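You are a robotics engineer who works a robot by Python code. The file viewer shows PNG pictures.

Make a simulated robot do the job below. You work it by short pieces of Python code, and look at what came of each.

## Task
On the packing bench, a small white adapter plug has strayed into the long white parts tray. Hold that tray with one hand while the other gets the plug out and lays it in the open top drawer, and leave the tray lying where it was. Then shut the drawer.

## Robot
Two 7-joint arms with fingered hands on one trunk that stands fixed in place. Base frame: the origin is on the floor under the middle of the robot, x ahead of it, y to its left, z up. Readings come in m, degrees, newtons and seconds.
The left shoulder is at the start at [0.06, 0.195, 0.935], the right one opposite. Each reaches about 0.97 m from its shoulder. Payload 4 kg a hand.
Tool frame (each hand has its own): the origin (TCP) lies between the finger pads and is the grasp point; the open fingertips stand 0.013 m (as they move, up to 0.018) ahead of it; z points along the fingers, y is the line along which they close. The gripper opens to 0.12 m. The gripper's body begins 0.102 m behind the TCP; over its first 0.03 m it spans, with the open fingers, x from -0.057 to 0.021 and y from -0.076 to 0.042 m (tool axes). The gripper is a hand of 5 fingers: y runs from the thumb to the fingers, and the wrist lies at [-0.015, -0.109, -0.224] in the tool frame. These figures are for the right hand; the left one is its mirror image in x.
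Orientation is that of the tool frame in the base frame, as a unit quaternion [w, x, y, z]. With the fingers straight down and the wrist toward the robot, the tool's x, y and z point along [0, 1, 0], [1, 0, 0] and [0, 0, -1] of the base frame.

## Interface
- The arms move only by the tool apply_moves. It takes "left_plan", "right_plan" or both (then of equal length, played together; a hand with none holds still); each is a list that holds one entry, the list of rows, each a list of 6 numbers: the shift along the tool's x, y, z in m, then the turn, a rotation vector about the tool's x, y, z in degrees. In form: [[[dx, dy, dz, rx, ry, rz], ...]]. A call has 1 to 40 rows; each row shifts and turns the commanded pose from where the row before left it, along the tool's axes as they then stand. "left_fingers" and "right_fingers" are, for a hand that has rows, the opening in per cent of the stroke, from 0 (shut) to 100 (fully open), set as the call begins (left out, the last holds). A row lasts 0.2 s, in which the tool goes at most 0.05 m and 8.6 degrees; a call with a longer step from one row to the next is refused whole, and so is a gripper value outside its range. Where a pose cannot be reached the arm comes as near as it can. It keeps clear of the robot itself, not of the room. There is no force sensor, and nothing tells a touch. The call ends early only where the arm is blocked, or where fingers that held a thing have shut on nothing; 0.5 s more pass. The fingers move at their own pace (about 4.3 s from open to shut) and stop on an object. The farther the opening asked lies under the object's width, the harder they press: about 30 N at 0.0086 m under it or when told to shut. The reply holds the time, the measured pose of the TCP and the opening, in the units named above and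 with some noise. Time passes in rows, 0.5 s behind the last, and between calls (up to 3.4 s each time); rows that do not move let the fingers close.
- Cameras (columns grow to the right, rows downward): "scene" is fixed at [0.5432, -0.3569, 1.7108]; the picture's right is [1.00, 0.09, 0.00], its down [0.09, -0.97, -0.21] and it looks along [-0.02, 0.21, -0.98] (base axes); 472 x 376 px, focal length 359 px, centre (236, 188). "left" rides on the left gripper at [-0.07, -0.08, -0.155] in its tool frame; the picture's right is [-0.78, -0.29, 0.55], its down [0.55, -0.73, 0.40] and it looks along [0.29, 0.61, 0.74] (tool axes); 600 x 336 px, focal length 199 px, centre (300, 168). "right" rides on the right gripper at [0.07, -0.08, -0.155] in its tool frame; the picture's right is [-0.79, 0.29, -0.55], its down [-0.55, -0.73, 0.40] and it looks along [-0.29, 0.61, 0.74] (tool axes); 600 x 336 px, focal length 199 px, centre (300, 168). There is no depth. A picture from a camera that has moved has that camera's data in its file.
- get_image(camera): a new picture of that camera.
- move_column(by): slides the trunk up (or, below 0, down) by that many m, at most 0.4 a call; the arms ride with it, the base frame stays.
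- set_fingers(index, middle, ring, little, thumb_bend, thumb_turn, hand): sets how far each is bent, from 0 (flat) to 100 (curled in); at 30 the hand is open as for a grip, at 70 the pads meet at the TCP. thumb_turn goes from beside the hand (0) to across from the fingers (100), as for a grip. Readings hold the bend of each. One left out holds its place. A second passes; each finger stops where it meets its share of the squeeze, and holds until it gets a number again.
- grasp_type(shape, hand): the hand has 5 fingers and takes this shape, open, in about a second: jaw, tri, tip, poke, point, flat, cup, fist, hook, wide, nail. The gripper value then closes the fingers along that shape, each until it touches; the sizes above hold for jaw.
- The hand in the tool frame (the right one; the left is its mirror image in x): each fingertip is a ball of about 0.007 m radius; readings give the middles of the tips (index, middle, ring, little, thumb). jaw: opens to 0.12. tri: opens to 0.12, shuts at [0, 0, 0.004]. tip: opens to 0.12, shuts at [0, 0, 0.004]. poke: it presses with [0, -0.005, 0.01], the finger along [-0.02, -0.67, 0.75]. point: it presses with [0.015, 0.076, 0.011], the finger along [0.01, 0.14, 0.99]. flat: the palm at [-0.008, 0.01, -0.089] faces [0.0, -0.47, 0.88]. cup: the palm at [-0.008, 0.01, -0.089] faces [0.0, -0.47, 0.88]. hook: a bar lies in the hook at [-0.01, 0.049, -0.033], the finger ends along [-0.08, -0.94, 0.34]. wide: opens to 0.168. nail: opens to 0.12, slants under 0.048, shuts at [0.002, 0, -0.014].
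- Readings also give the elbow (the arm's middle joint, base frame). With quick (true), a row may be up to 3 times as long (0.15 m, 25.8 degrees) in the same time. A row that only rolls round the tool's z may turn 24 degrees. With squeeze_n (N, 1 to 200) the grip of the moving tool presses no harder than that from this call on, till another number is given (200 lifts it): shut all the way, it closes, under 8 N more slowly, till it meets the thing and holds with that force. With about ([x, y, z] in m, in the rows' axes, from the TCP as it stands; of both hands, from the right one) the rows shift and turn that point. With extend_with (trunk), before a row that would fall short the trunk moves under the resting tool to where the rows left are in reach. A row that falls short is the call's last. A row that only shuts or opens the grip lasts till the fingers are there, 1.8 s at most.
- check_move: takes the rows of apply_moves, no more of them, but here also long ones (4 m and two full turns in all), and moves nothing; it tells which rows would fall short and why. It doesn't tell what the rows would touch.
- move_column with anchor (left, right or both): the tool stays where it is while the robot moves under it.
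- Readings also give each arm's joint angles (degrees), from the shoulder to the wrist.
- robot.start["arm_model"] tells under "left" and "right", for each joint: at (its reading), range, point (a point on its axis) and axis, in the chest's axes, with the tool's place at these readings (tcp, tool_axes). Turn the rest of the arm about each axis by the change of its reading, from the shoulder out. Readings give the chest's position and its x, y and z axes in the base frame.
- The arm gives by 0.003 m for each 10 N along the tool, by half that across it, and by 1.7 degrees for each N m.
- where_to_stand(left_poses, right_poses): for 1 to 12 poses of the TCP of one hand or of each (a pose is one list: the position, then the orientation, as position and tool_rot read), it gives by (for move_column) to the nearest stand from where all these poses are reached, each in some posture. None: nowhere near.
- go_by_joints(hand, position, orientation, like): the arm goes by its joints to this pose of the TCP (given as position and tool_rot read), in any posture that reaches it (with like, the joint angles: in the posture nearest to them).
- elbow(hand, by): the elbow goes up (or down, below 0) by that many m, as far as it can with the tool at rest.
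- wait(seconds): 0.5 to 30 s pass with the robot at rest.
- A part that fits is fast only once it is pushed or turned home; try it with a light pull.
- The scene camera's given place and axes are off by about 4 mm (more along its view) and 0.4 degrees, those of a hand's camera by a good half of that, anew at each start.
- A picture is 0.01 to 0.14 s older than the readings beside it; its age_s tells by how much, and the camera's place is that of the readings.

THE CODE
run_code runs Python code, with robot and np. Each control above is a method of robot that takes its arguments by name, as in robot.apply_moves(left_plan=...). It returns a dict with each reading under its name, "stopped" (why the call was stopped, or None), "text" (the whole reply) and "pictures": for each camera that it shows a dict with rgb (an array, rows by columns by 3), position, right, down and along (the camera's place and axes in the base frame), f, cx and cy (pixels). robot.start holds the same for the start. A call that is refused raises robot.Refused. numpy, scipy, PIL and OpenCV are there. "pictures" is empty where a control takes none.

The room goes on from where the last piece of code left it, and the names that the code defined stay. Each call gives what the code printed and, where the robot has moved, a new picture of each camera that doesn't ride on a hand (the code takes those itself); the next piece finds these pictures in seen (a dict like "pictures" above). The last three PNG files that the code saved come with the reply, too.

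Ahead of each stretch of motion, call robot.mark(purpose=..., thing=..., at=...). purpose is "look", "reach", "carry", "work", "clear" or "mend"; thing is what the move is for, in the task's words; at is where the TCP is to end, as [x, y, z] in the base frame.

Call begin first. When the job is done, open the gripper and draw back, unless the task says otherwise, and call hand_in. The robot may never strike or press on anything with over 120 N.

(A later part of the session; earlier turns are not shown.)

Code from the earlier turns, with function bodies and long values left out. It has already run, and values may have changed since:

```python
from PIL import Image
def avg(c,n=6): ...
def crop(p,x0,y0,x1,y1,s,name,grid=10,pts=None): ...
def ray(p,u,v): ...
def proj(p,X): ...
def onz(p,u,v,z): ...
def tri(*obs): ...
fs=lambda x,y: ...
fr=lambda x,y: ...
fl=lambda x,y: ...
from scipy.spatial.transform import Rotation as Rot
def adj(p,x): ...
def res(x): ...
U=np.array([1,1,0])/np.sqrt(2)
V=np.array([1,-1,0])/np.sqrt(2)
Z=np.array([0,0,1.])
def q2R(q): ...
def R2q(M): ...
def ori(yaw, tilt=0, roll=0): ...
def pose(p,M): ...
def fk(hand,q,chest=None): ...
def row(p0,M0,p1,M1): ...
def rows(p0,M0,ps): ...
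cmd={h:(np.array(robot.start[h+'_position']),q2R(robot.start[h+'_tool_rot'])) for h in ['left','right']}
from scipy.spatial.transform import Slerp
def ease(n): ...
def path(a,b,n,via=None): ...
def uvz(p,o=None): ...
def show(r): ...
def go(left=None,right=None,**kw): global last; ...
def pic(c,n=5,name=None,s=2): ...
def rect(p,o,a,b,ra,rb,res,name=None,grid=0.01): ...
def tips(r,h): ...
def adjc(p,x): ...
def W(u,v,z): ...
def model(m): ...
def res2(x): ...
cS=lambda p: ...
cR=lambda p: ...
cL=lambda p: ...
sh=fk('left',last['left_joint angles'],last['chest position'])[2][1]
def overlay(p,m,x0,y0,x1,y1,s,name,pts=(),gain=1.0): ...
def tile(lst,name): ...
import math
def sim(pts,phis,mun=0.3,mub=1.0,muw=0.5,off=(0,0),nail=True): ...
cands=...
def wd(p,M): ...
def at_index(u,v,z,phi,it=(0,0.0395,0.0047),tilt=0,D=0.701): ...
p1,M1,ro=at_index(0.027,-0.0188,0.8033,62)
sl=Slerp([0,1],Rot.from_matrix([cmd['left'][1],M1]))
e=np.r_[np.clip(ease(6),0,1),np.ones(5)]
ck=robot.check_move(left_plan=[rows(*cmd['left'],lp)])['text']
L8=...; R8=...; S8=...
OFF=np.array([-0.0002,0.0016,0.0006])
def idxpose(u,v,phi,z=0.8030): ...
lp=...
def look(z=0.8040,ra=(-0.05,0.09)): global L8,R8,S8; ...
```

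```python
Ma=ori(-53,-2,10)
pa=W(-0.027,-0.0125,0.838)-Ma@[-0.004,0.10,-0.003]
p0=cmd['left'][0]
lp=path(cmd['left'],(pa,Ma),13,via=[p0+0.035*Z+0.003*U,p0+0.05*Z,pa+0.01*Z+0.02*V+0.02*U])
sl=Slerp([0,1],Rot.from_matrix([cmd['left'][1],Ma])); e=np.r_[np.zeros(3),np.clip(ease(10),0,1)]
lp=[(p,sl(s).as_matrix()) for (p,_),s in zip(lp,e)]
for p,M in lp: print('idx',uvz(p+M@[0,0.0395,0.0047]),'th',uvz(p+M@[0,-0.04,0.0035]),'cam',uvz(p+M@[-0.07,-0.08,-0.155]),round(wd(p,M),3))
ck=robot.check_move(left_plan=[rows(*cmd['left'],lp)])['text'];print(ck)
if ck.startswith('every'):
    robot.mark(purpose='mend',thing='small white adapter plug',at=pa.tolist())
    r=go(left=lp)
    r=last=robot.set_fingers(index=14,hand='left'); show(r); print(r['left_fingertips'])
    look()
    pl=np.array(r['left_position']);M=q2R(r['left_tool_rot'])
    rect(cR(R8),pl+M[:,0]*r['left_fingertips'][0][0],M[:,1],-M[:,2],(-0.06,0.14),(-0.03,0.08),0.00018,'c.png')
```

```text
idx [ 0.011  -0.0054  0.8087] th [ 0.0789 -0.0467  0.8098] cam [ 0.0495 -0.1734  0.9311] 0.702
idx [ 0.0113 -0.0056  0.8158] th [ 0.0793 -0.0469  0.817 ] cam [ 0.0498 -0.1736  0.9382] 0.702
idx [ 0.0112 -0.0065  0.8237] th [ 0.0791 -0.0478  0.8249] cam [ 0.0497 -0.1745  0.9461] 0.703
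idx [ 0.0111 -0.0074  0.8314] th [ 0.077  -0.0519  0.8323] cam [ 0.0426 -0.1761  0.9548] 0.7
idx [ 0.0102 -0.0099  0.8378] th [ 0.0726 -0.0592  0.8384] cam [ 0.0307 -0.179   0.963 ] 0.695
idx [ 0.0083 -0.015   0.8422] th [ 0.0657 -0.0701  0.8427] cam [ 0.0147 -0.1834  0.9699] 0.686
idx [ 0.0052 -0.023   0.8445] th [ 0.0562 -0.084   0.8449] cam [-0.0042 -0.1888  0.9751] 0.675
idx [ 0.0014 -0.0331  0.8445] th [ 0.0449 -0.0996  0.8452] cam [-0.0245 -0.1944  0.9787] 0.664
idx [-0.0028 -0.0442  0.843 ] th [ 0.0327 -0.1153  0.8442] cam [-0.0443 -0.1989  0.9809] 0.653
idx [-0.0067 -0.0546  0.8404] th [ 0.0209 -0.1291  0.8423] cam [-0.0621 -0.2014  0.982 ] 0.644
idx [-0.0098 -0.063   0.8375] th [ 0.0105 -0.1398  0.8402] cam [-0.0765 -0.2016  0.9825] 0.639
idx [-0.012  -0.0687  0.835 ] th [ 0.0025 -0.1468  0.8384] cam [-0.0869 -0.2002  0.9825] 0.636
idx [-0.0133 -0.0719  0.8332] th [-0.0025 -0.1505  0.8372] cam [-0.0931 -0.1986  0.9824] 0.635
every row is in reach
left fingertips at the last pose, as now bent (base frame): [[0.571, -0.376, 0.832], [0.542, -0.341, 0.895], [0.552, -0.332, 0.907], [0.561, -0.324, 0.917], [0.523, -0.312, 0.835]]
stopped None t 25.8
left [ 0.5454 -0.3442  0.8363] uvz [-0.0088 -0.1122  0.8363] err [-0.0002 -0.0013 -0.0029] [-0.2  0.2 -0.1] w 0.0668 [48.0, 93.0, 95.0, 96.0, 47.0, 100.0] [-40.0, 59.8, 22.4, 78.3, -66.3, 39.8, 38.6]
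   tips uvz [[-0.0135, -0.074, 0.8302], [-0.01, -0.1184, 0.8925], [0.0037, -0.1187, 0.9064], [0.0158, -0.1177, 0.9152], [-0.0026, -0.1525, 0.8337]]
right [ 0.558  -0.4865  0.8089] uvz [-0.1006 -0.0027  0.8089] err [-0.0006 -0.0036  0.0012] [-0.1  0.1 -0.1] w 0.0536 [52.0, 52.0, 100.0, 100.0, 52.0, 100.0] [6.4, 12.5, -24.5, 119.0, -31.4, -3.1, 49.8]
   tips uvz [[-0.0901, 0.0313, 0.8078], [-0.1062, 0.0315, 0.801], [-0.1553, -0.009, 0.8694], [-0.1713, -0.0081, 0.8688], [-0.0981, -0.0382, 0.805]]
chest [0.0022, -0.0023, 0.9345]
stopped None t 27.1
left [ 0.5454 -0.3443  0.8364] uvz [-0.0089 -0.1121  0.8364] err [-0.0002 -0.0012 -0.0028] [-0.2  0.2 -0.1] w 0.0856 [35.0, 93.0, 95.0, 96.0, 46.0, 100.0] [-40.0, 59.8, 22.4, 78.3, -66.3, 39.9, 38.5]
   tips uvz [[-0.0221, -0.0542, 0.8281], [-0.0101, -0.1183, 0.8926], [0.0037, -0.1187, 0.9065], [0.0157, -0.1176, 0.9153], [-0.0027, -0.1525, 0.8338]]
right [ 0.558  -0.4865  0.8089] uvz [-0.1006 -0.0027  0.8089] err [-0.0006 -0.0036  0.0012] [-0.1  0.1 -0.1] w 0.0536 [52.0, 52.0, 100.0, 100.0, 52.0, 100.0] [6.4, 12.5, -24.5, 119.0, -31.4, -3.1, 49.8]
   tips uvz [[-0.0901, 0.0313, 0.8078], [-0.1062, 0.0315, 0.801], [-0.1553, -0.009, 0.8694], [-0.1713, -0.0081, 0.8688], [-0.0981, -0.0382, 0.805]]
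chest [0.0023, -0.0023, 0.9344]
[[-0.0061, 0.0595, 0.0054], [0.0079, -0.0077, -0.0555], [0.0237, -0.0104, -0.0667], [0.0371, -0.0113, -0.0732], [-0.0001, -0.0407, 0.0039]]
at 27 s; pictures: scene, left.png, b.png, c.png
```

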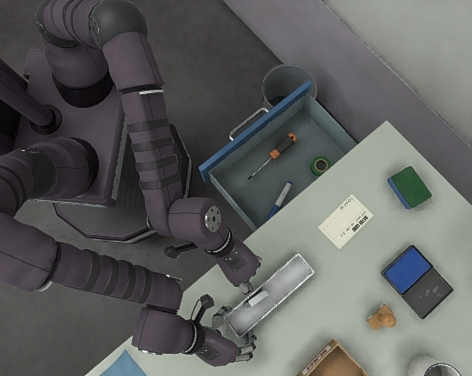

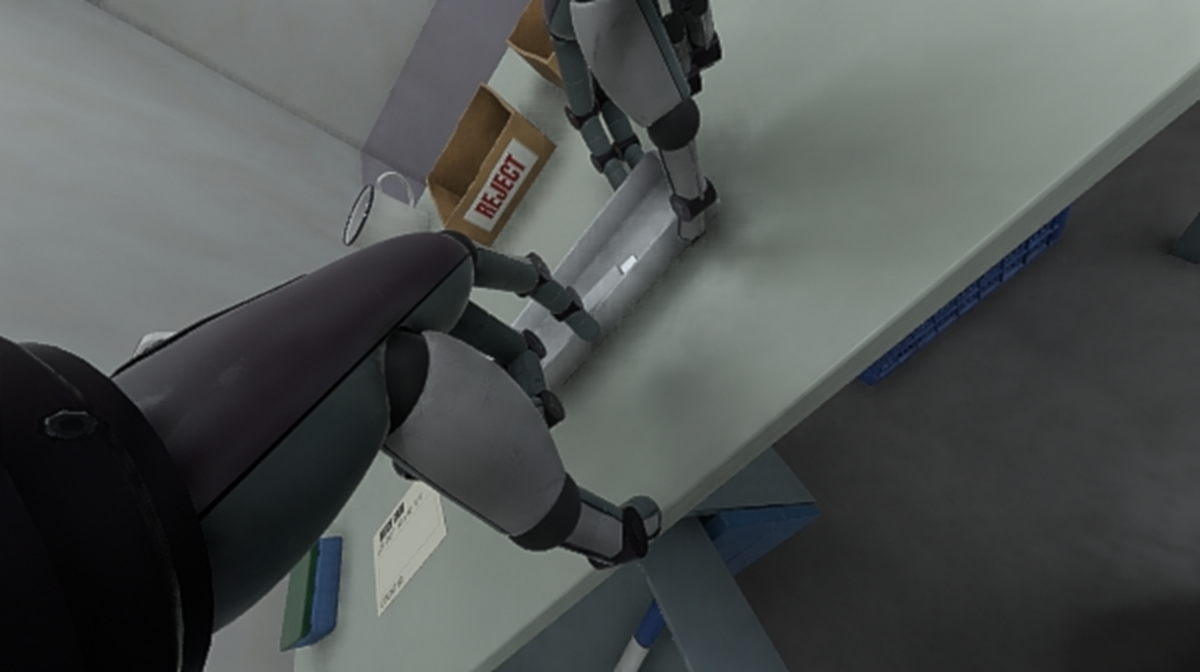

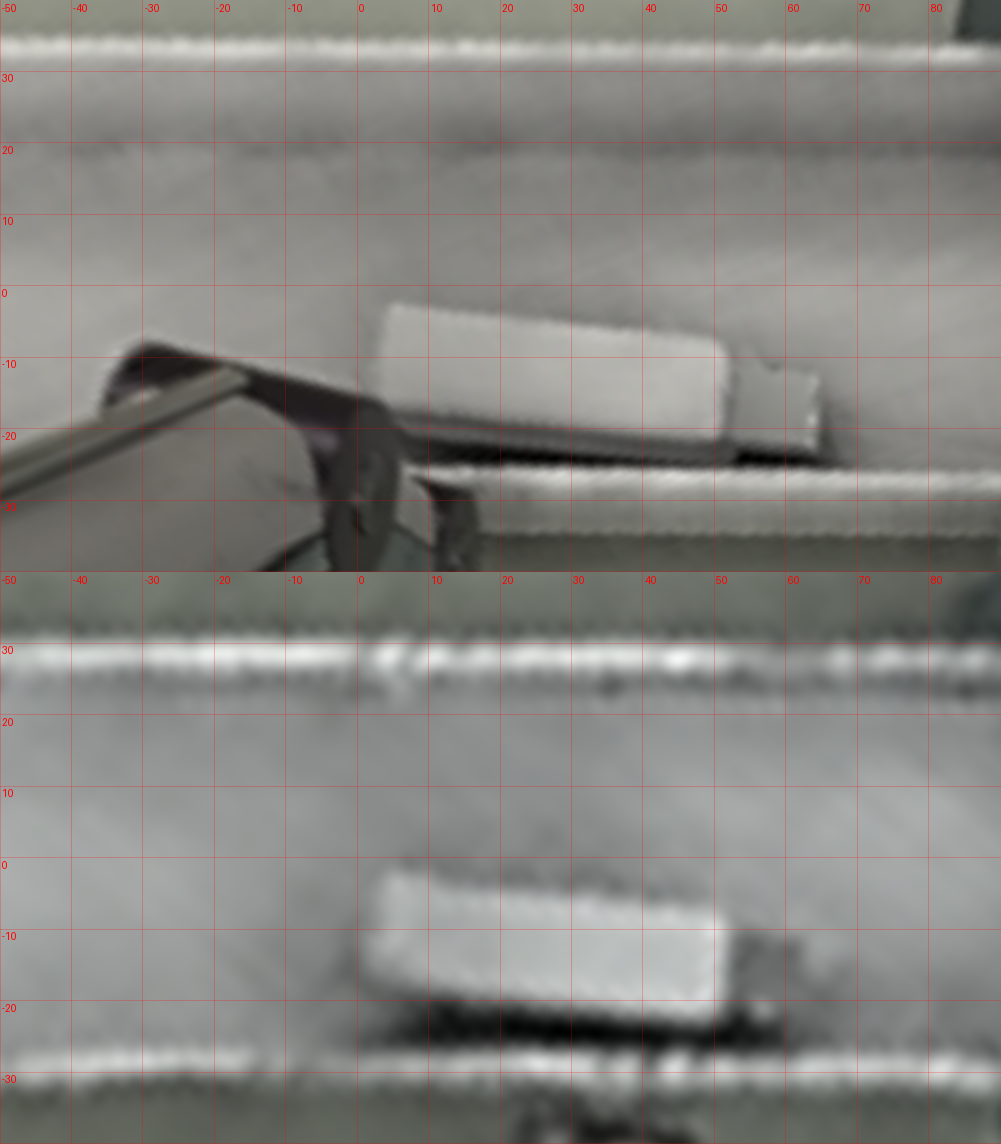

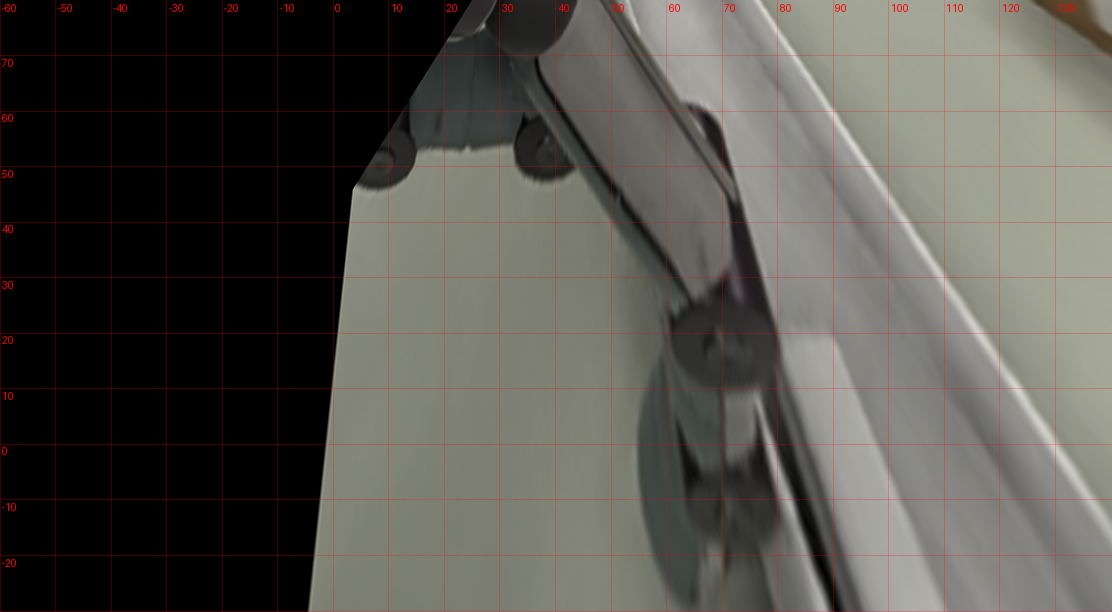

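```python
r=last=robot.wait(seconds=1.6); show(r); print(r['left_fingertips'])
look()
Image.fromarray(R8['rgb']).resize((1200,672),Image.LANCZOS).save('right.png')
```

```text
stopped None t 28.7
left [ 0.5454 -0.3443  0.8364] uvz [-0.0089 -0.1121  0.8364] err [-0.0002 -0.0012 -0.0028] [-0.2  0.2 -0.1] w 0.1115 [20.0, 93.0, 95.0, 96.0, 49.0, 99.0] [-40.0, 59.8, 22.4, 78.3, -66.3, 39.9, 38.5]
   tips uvz [[-0.0287, -0.0279, 0.8345], [-0.0101, -0.1183, 0.8926], [0.0037, -0.1187, 0.9065], [0.0157, -0.1176, 0.9153], [-0.0024, -0.152, 0.8336]]
right [ 0.558  -0.4865  0.8089] uvz [-0.1006 -0.0027  0.8089] err [-0.0006 -0.0036  0.0012] [-0.1  0.1 -0.1] w 0.0536 [52.0, 52.0, 100.0, 100.0, 52.0, 100.0] [6.4, 12.5, -24.5, 119.0, -31.4, -3.1, 49.8]
   tips uvz [[-0.0901, 0.0313, 0.8078], [-0.1062, 0.0315, 0.801], [-0.1553, -0.009, 0.8694], [-0.1713, -0.0081, 0.8688], [-0.0981, -0.0382, 0.805]]
chest [0.0023, -0.0023, 0.9344]
[[-0.0077, 0.0862, -0.0022], [0.0079, -0.0077, -0.0555], [0.0237, -0.0104, -0.0667], [0.0371, -0.0113, -0.0732], [0.0002, -0.0403, 0.0042]]
at 29 s; pictures: scene, left.png, b.png, right.png
```

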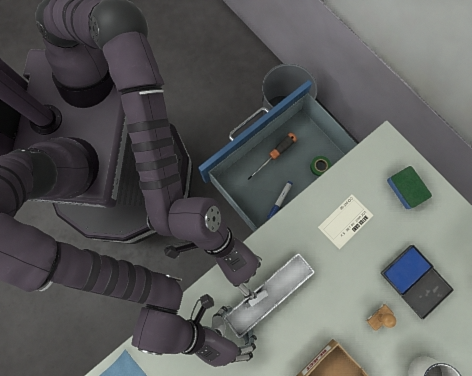

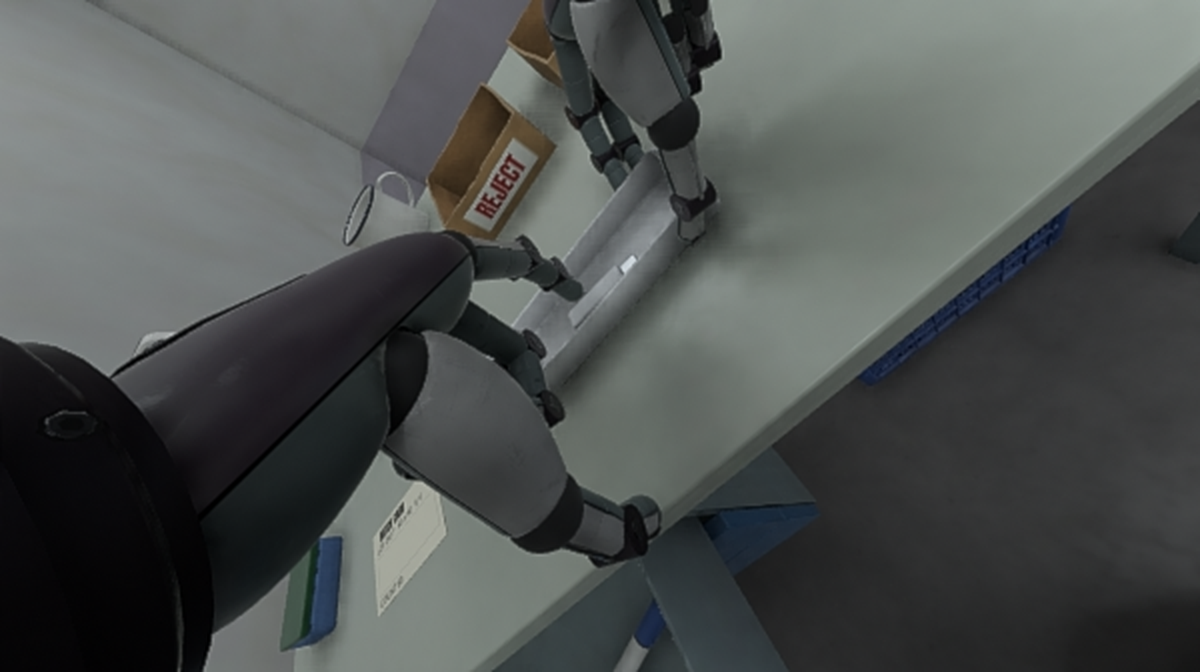

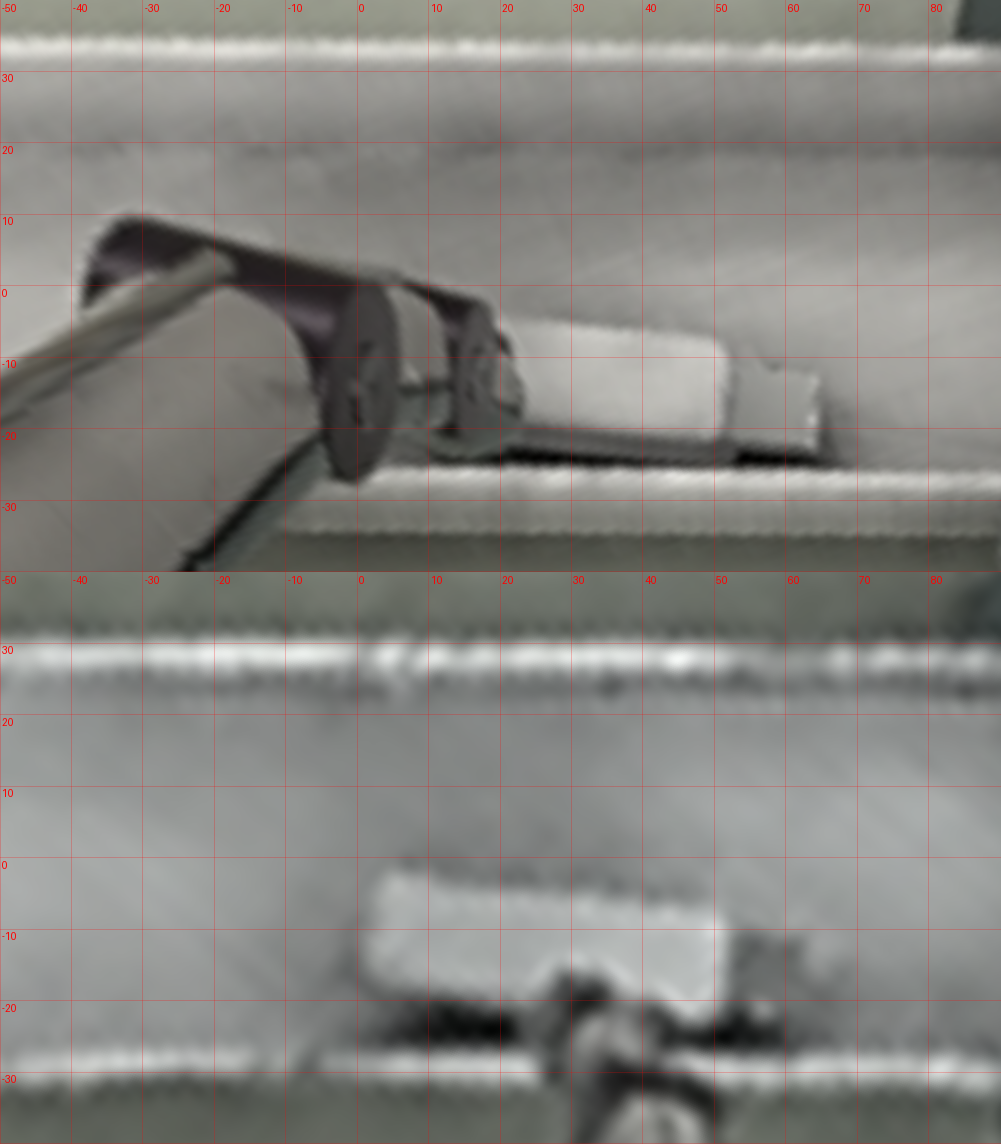

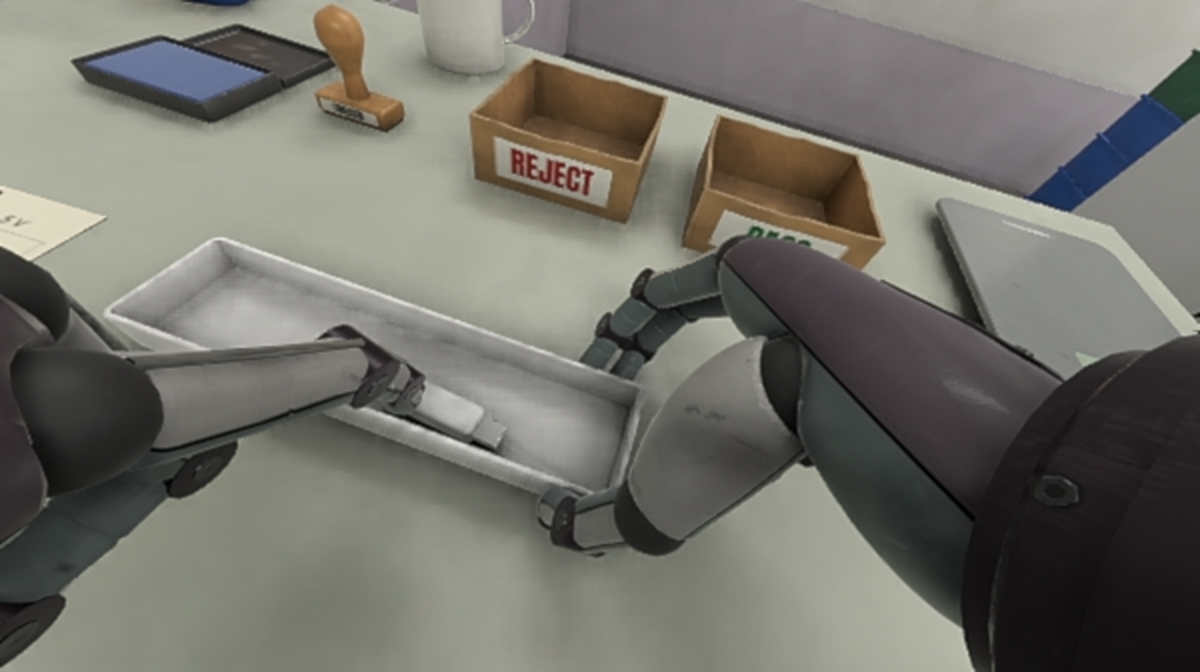

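```python
T=tips(r,'left'); rd9=r
Ln=pic('left',3)
overlay(cL(L8),None,230,105,300,160,10,'a.png',T,1.7)
overlay(cR(R8),None,150,155,225,215,10,'b.png',T,1.5)
overlay(cS(S8),None,225,270,275,315,14,'c.png',T,1.5)
print(np.abs(Ln['rgb'].astype(float)-L8['rgb'])[110:155,240:295].max())
```

```text
4.0
at 29 s; pictures: a.png, b.png, c.png
```

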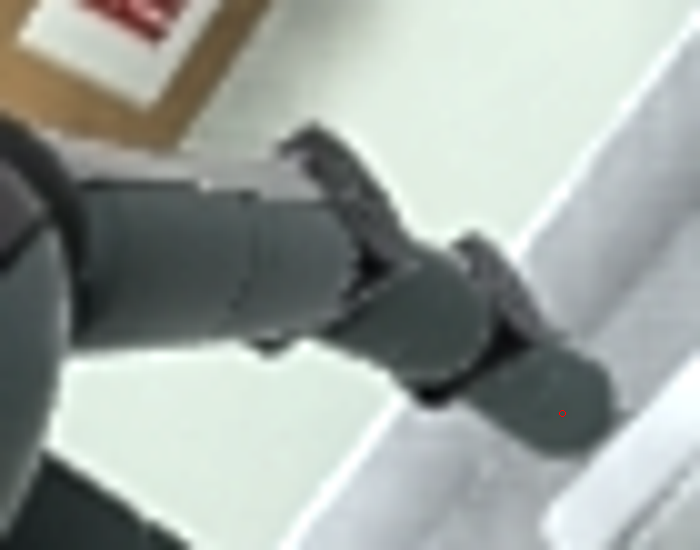

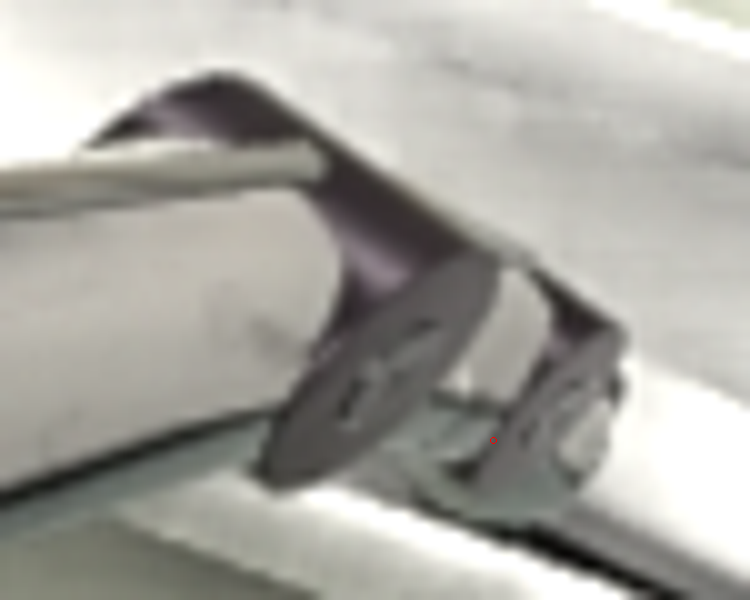

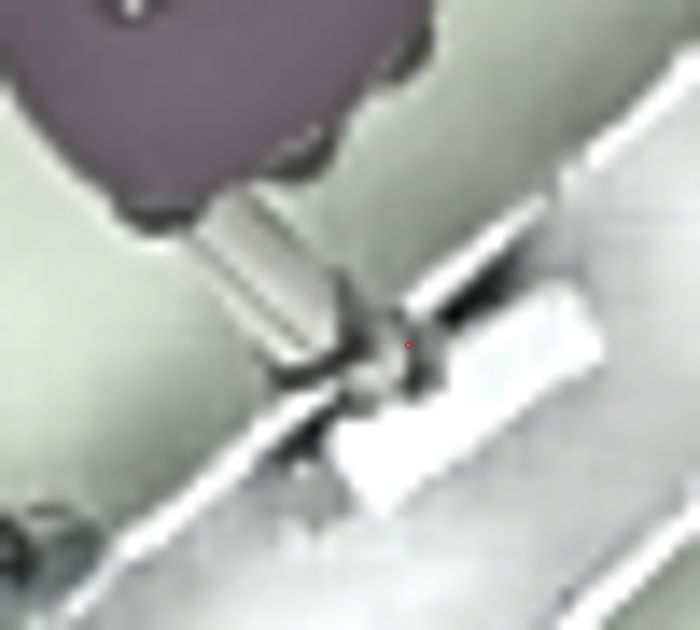

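```python
pl=np.array(rd9['left_position']);M=q2R(rd9['left_tool_rot'])
for k,a,b in [('DIP side disc',(205.2,196),(280.8,134.2)),('PIP side disc',(188.3,192.5),(265.5,124.5)),('tip',(199.5,199),(286,145.2))]:
    X,e=tri((cR(R8),*a),(cL(L8),*b)); print(k,M.T@(X-pl),e)
```

```text
DIP side disc [-0.0161  0.0833 -0.0234] [0.0003, 0.0003]
PIP side disc [-0.0183  0.0704 -0.0536] [0.0005, 0.0005]
tip [-0.0086  0.0856 -0.0044] [0.0001, 0.0001]
at 29 s; pictures: none, as the robot has not moved
```

```python
Mb=ori(-46,-2.5,0); it=np.array([-0.0085,0.096,-0.007])
pb=W(-0.025,-0.0125+0.001,0.819+0.002)-Mb@it
lp=path(cmd['left'],(pb,Mb),5)
robot.mark(purpose='mend',thing='small white adapter plug',at=pb.tolist())
r=go(left=lp); print(r['left_fingertips']); rd9=r
look(); T=tips(r,'left')
overlay(cL(L8),None,230,105,330,175,10,'a.png',T,1.6)
overlay(cR(R8),None,150,155,260,235,10,'c.png',T,1.2)
```

```text
stopped None t 30.2
left [ 0.5451 -0.3513  0.8185] uvz [-0.0141 -0.1074  0.8185] err [0.0008 0.0001 0.0003] [ 0.1 -0.1  0.1] w 0.1218 [14.0, 93.0, 95.0, 96.0, 47.0, 99.0] [-37.6, 61.8, 23.7, 76.5, -61.4, 38.0, 43.7]
   tips uvz [[-0.0249, -0.0111, 0.8225], [-0.006, -0.1124, 0.8743], [0.0098, -0.1143, 0.8856], [0.0232, -0.1147, 0.8921], [-0.0131, -0.1487, 0.8165]]
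right [ 0.558  -0.4865  0.8089] uvz [-0.1006 -0.0027  0.8089] err [-0.0006 -0.0036  0.0012] [-0.1  0.1 -0.1] w 0.0536 [52.0, 52.0, 100.0, 100.0, 52.0, 100.0] [6.4, 12.5, -24.5, 119.0, -31.4, -3.1, 49.8]
   tips uvz [[-0.0901, 0.0313, 0.8078], [-0.1062, 0.0315, 0.801], [-0.1553, -0.009, 0.8694], [-0.1713, -0.0081, 0.8688], [-0.0981, -0.0382, 0.805]]
chest [0.0023, -0.0023, 0.9345]
[[-0.0091, 0.0962, -0.0084], [0.0079, -0.0077, -0.0555], [0.0237, -0.0104, -0.0667], [0.0371, -0.0113, -0.0732], [0.0002, -0.0412, 0.0039]]
at 30 s; pictures: scene, b.png, a.png, c.png
```

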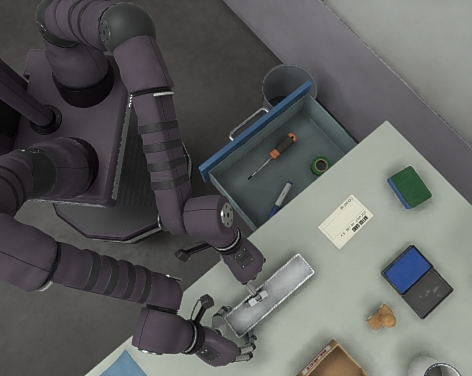

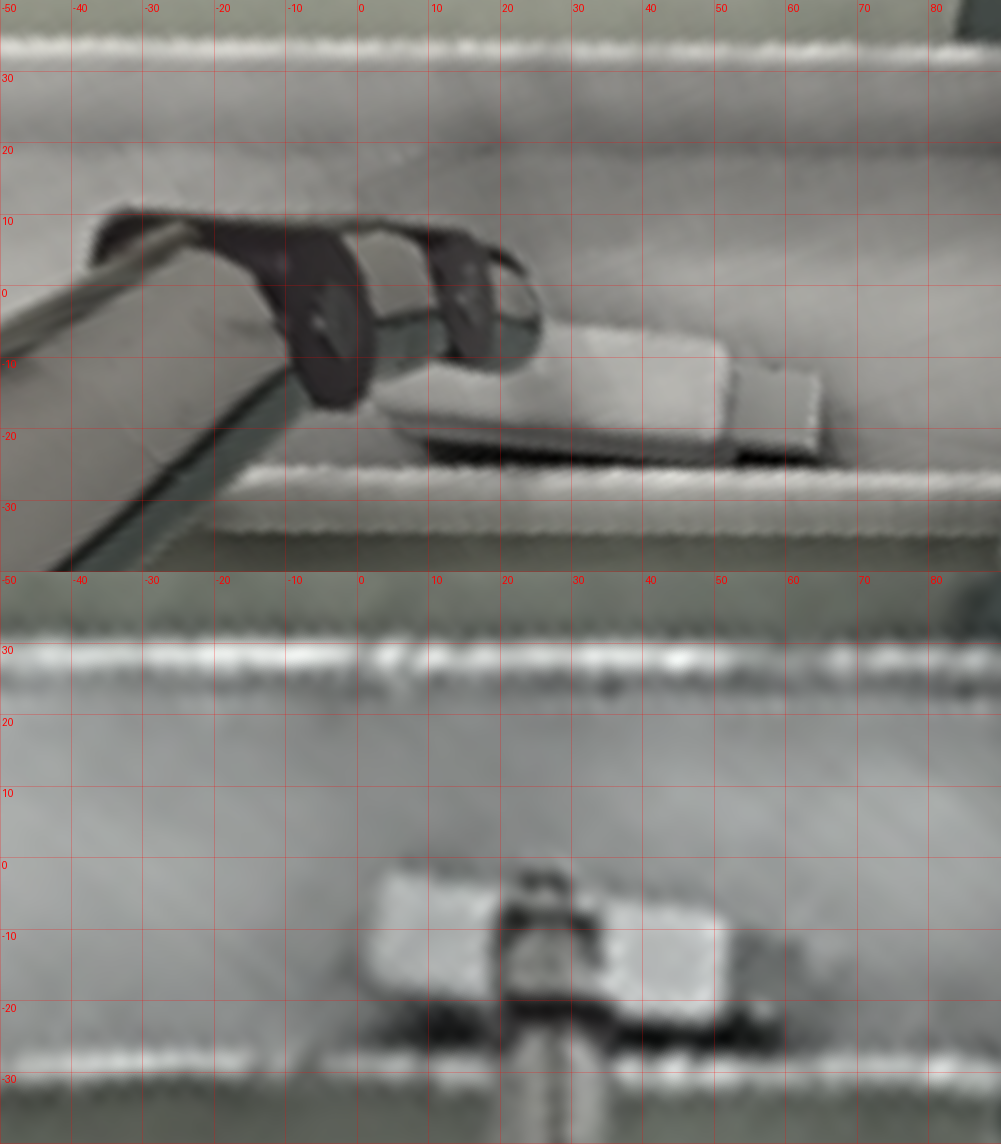

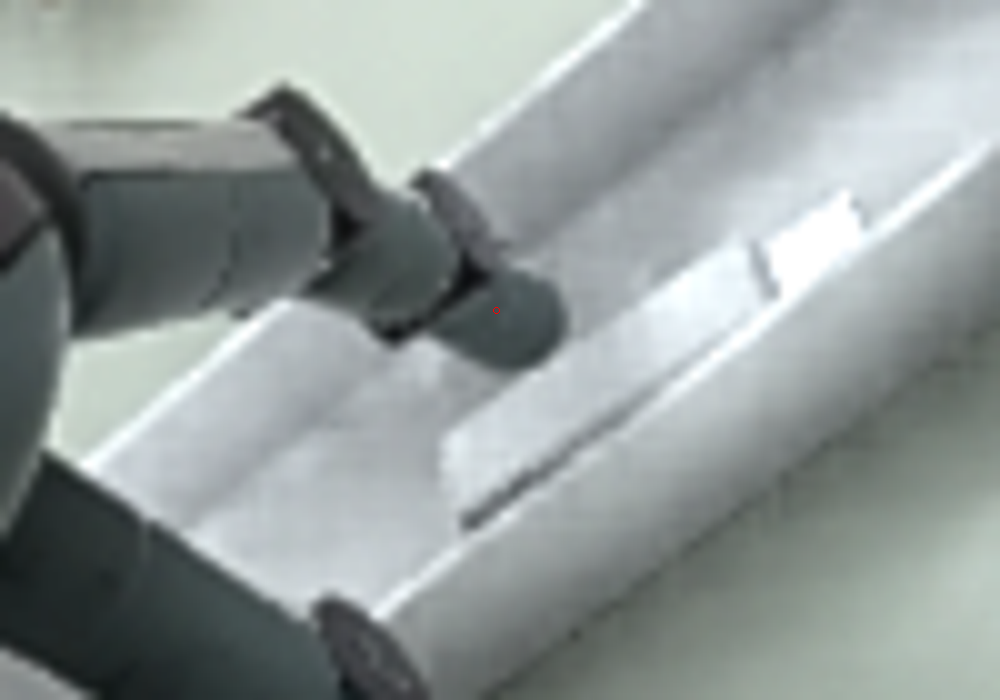

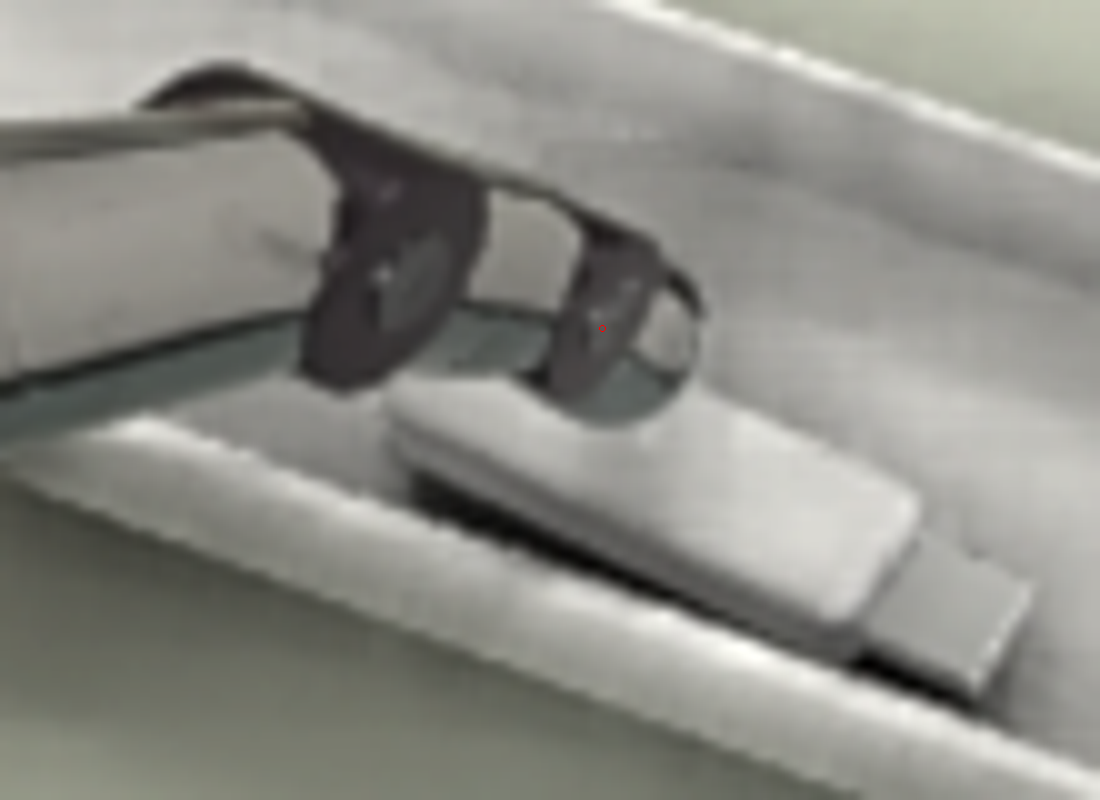

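```python
it=np.array([-0.0094,0.0960,-0.0078])
tipc=cmd['left'][0]+cmd['left'][1]@it
tipc=tipc-0.0135*Z-0.0008*V
Mb=ori(-46,-3.2,0)
lp=path(cmd['left'],(tipc-Mb@it,Mb),4)
robot.mark(purpose='mend',thing='small white adapter plug',at=lp[-1][0].tolist())
r=go(left=lp); print(r['left_fingertips']); rd9=r
look(); T=tips(r,'left')
overlay(cL(L8),None,230,105,330,175,10,'a.png',T,1.6)
overlay(cR(R8),None,150,155,260,235,10,'c.png',T,1.2)
```

```text
stopped None t 31.6
left [ 0.5444 -0.3522  0.8062] uvz [-0.0152 -0.1073  0.8062] err [-0.0004  0.0011  0.0003] [-0.7  0.3  0.2] w 0.1235 [13.0, 93.0, 95.0, 96.0, 43.0, 99.0] [-37.9, 62.2, 22.4, 77.4, -62.3, 36.5, 44.9]
   tips uvz [[-0.0257, -0.0103, 0.8098], [-0.0075, -0.1124, 0.862], [0.0083, -0.1143, 0.8734], [0.0217, -0.1146, 0.88], [-0.0142, -0.1486, 0.8041]]
right [ 0.558  -0.4865  0.8088] uvz [-0.1006 -0.0027  0.8088] err [-0.0006 -0.0036  0.0011] [-0.1  0.1 -0.1] w 0.0536 [52.0, 52.0, 100.0, 100.0, 52.0, 100.0] [6.4, 12.6, -24.5, 119.0, -31.4, -3.1, 49.9]
   tips uvz [[-0.0901, 0.0313, 0.8077], [-0.1062, 0.0315, 0.8009], [-0.1553, -0.009, 0.8693], [-0.1713, -0.0081, 0.8687], [-0.0981, -0.0382, 0.8049]]
chest [0.0021, -0.0021, 0.9345]
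[[-0.0085, 0.0969, -0.0079], [0.0079, -0.0077, -0.0555], [0.0237, -0.0104, -0.0667], [0.0371, -0.0113, -0.0732], [0.0002, -0.0412, 0.0039]]
at 32 s; pictures: scene, b.png, a.png, c.png
```

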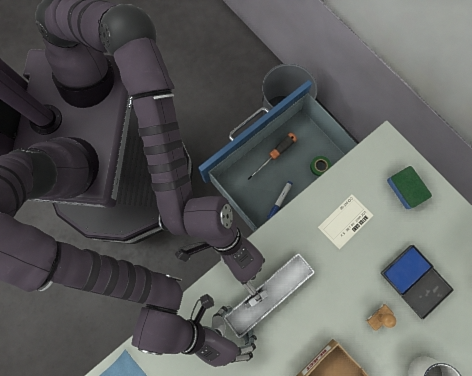

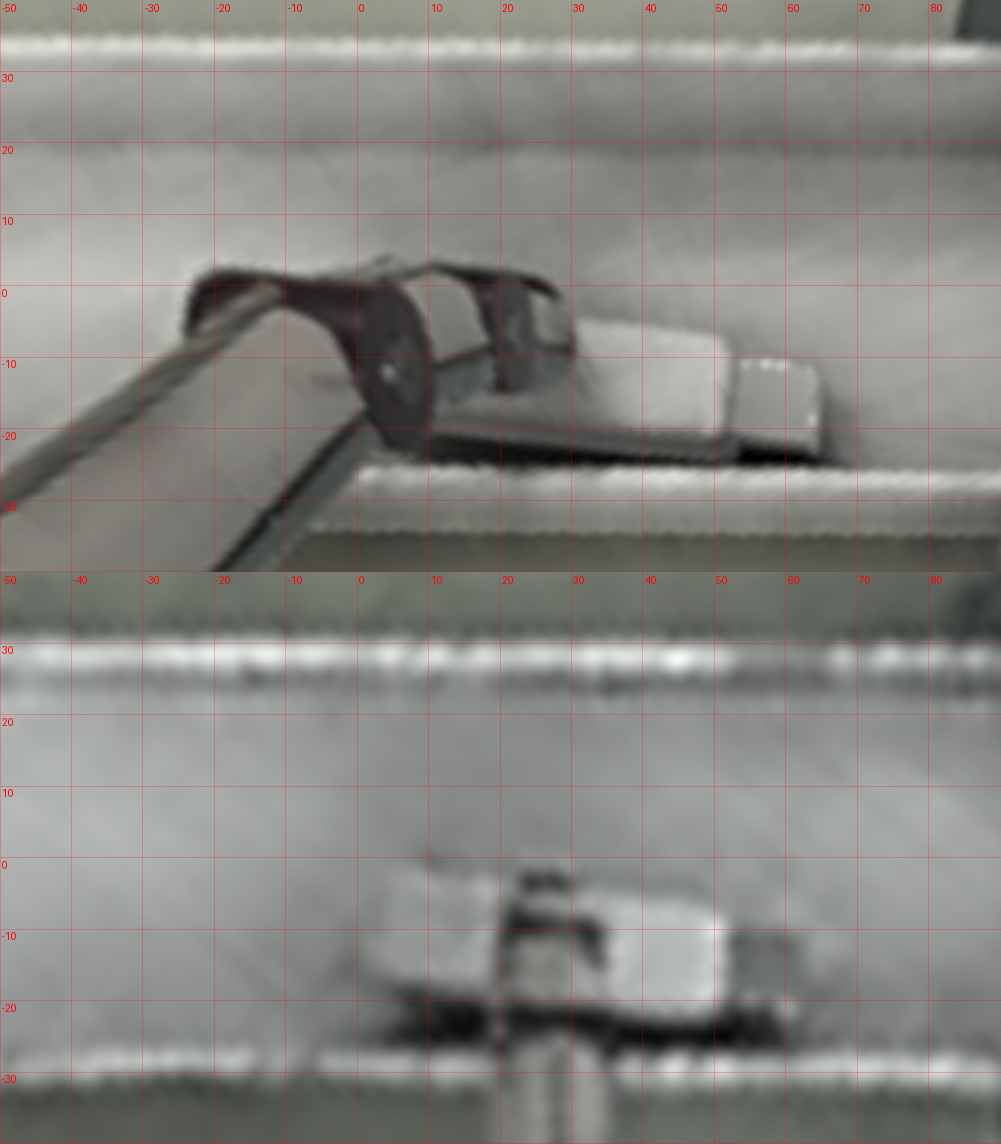

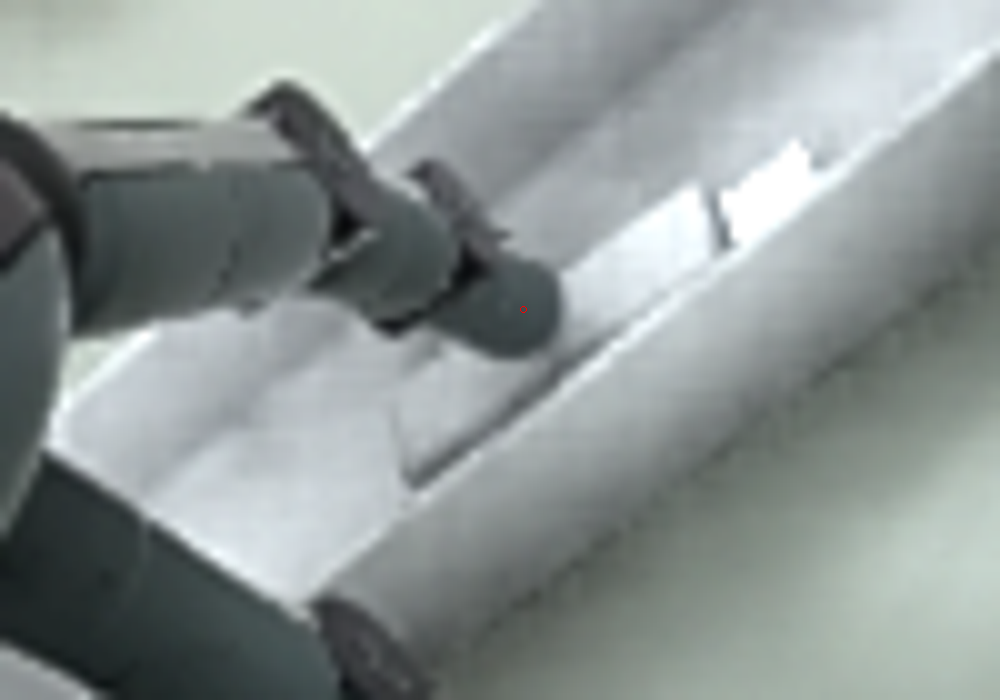

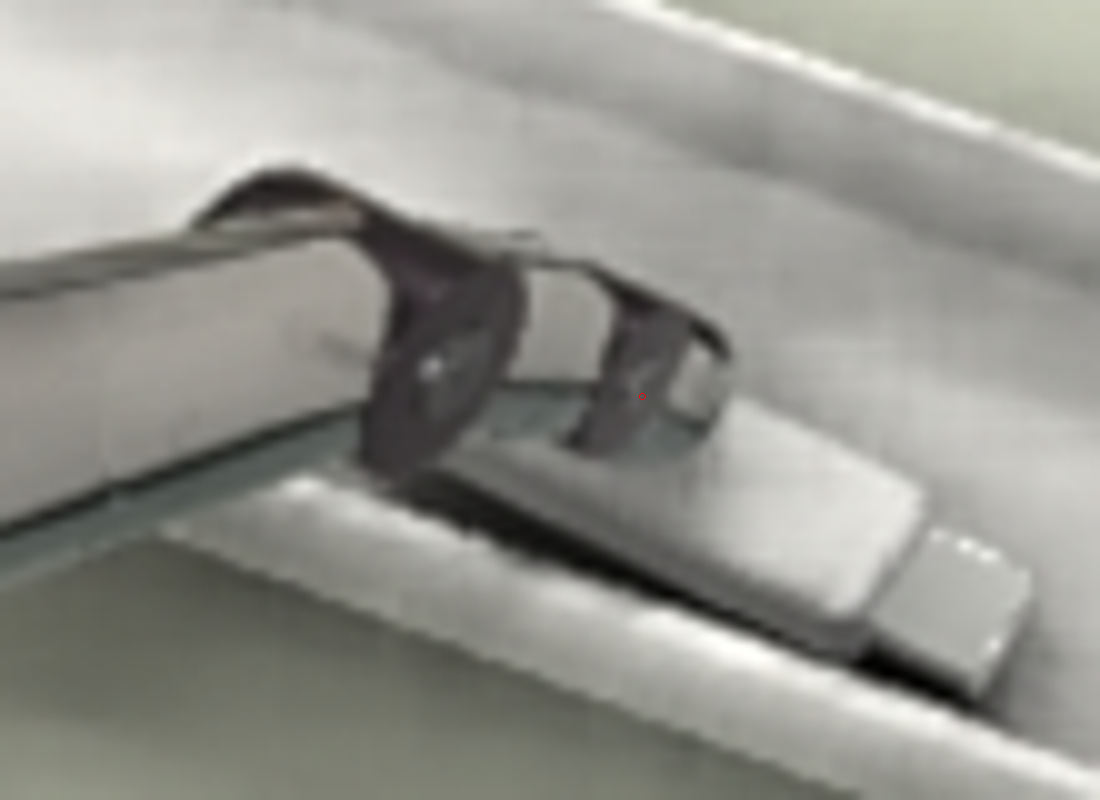

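```python
lp=[]
for s in np.clip(ease(11),0,1):
    M=ori(-46-33*s,-3.2,2*s); lp.append((tipc+0.040*s*U+0.0135*s*V-0.0005*s*Z-M@it,M))
print([round(wd(*a),3) for a in lp],uvz(lp[-1][0]+lp[-1][1]@[0,-0.041,0.004]))
ck=robot.check_move(left_plan=[rows(*cmd['left'],lp)])['text'];print(ck)
if ck.startswith('every'):
    robot.mark(purpose='mend',thing='small white adapter plug',at=lp[-1][0].tolist())
    r=go(left=lp); print(r['left_fingertips']); rd9=r
    look(ra=(-0.07,0.07))
```

```text
[0.64, 0.642, 0.645, 0.65, 0.657, 0.664, 0.673, 0.682, 0.69, 0.696, 0.701] [ 0.0991 -0.1072  0.804 ]
every row is in reach
left fingertips at the last pose, as now bent (base frame): [[0.643, -0.409, 0.807], [0.638, -0.306, 0.861], [0.653, -0.302, 0.872], [0.666, -0.299, 0.88], [0.626, -0.271, 0.803]]
stopped None t 34.3
left [ 0.6332 -0.3132  0.8066] uvz [ 0.0752 -0.0721  0.8066] err [-0.0008  0.0011  0.0009] [-0.3  0.  -0.1] w 0.1256 [12.0, 93.0, 95.0, 96.0, 43.0, 99.0] [-24.1, 78.1, 49.9, 47.1, -52.4, 55.7, -20.8]
   tips uvz [[0.0113, 0.0045, 0.8109], [0.0828, -0.0728, 0.8627], [0.0968, -0.0659, 0.8745], [0.108, -0.059, 0.8815], [0.0985, -0.1062, 0.8048]]
right [ 0.5581 -0.4864  0.8089] uvz [-0.1004 -0.0027  0.8089] err [-0.0004 -0.0036  0.0012] [-0.1  0.1 -0.1] w 0.0536 [52.0, 52.0, 100.0, 100.0, 52.0, 100.0] [6.4, 12.5, -24.5, 119.1, -31.4, -3.1, 49.8]
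   tips uvz [[-0.0899, 0.0313, 0.8078], [-0.1061, 0.0315, 0.801], [-0.1552, -0.009, 0.8694], [-0.1711, -0.0081, 0.8688], [-0.098, -0.0382, 0.805]]
chest [0.0025, -0.0021, 0.9345]
[[-0.0099, 0.0988, -0.0097], [0.0079, -0.0077, -0.0555], [0.0237, -0.0104, -0.0667], [0.0371, -0.0113, -0.0732], [0.0002, -0.0412, 0.0039]]
at 34 s; pictures: scene, left.png, b.png
```

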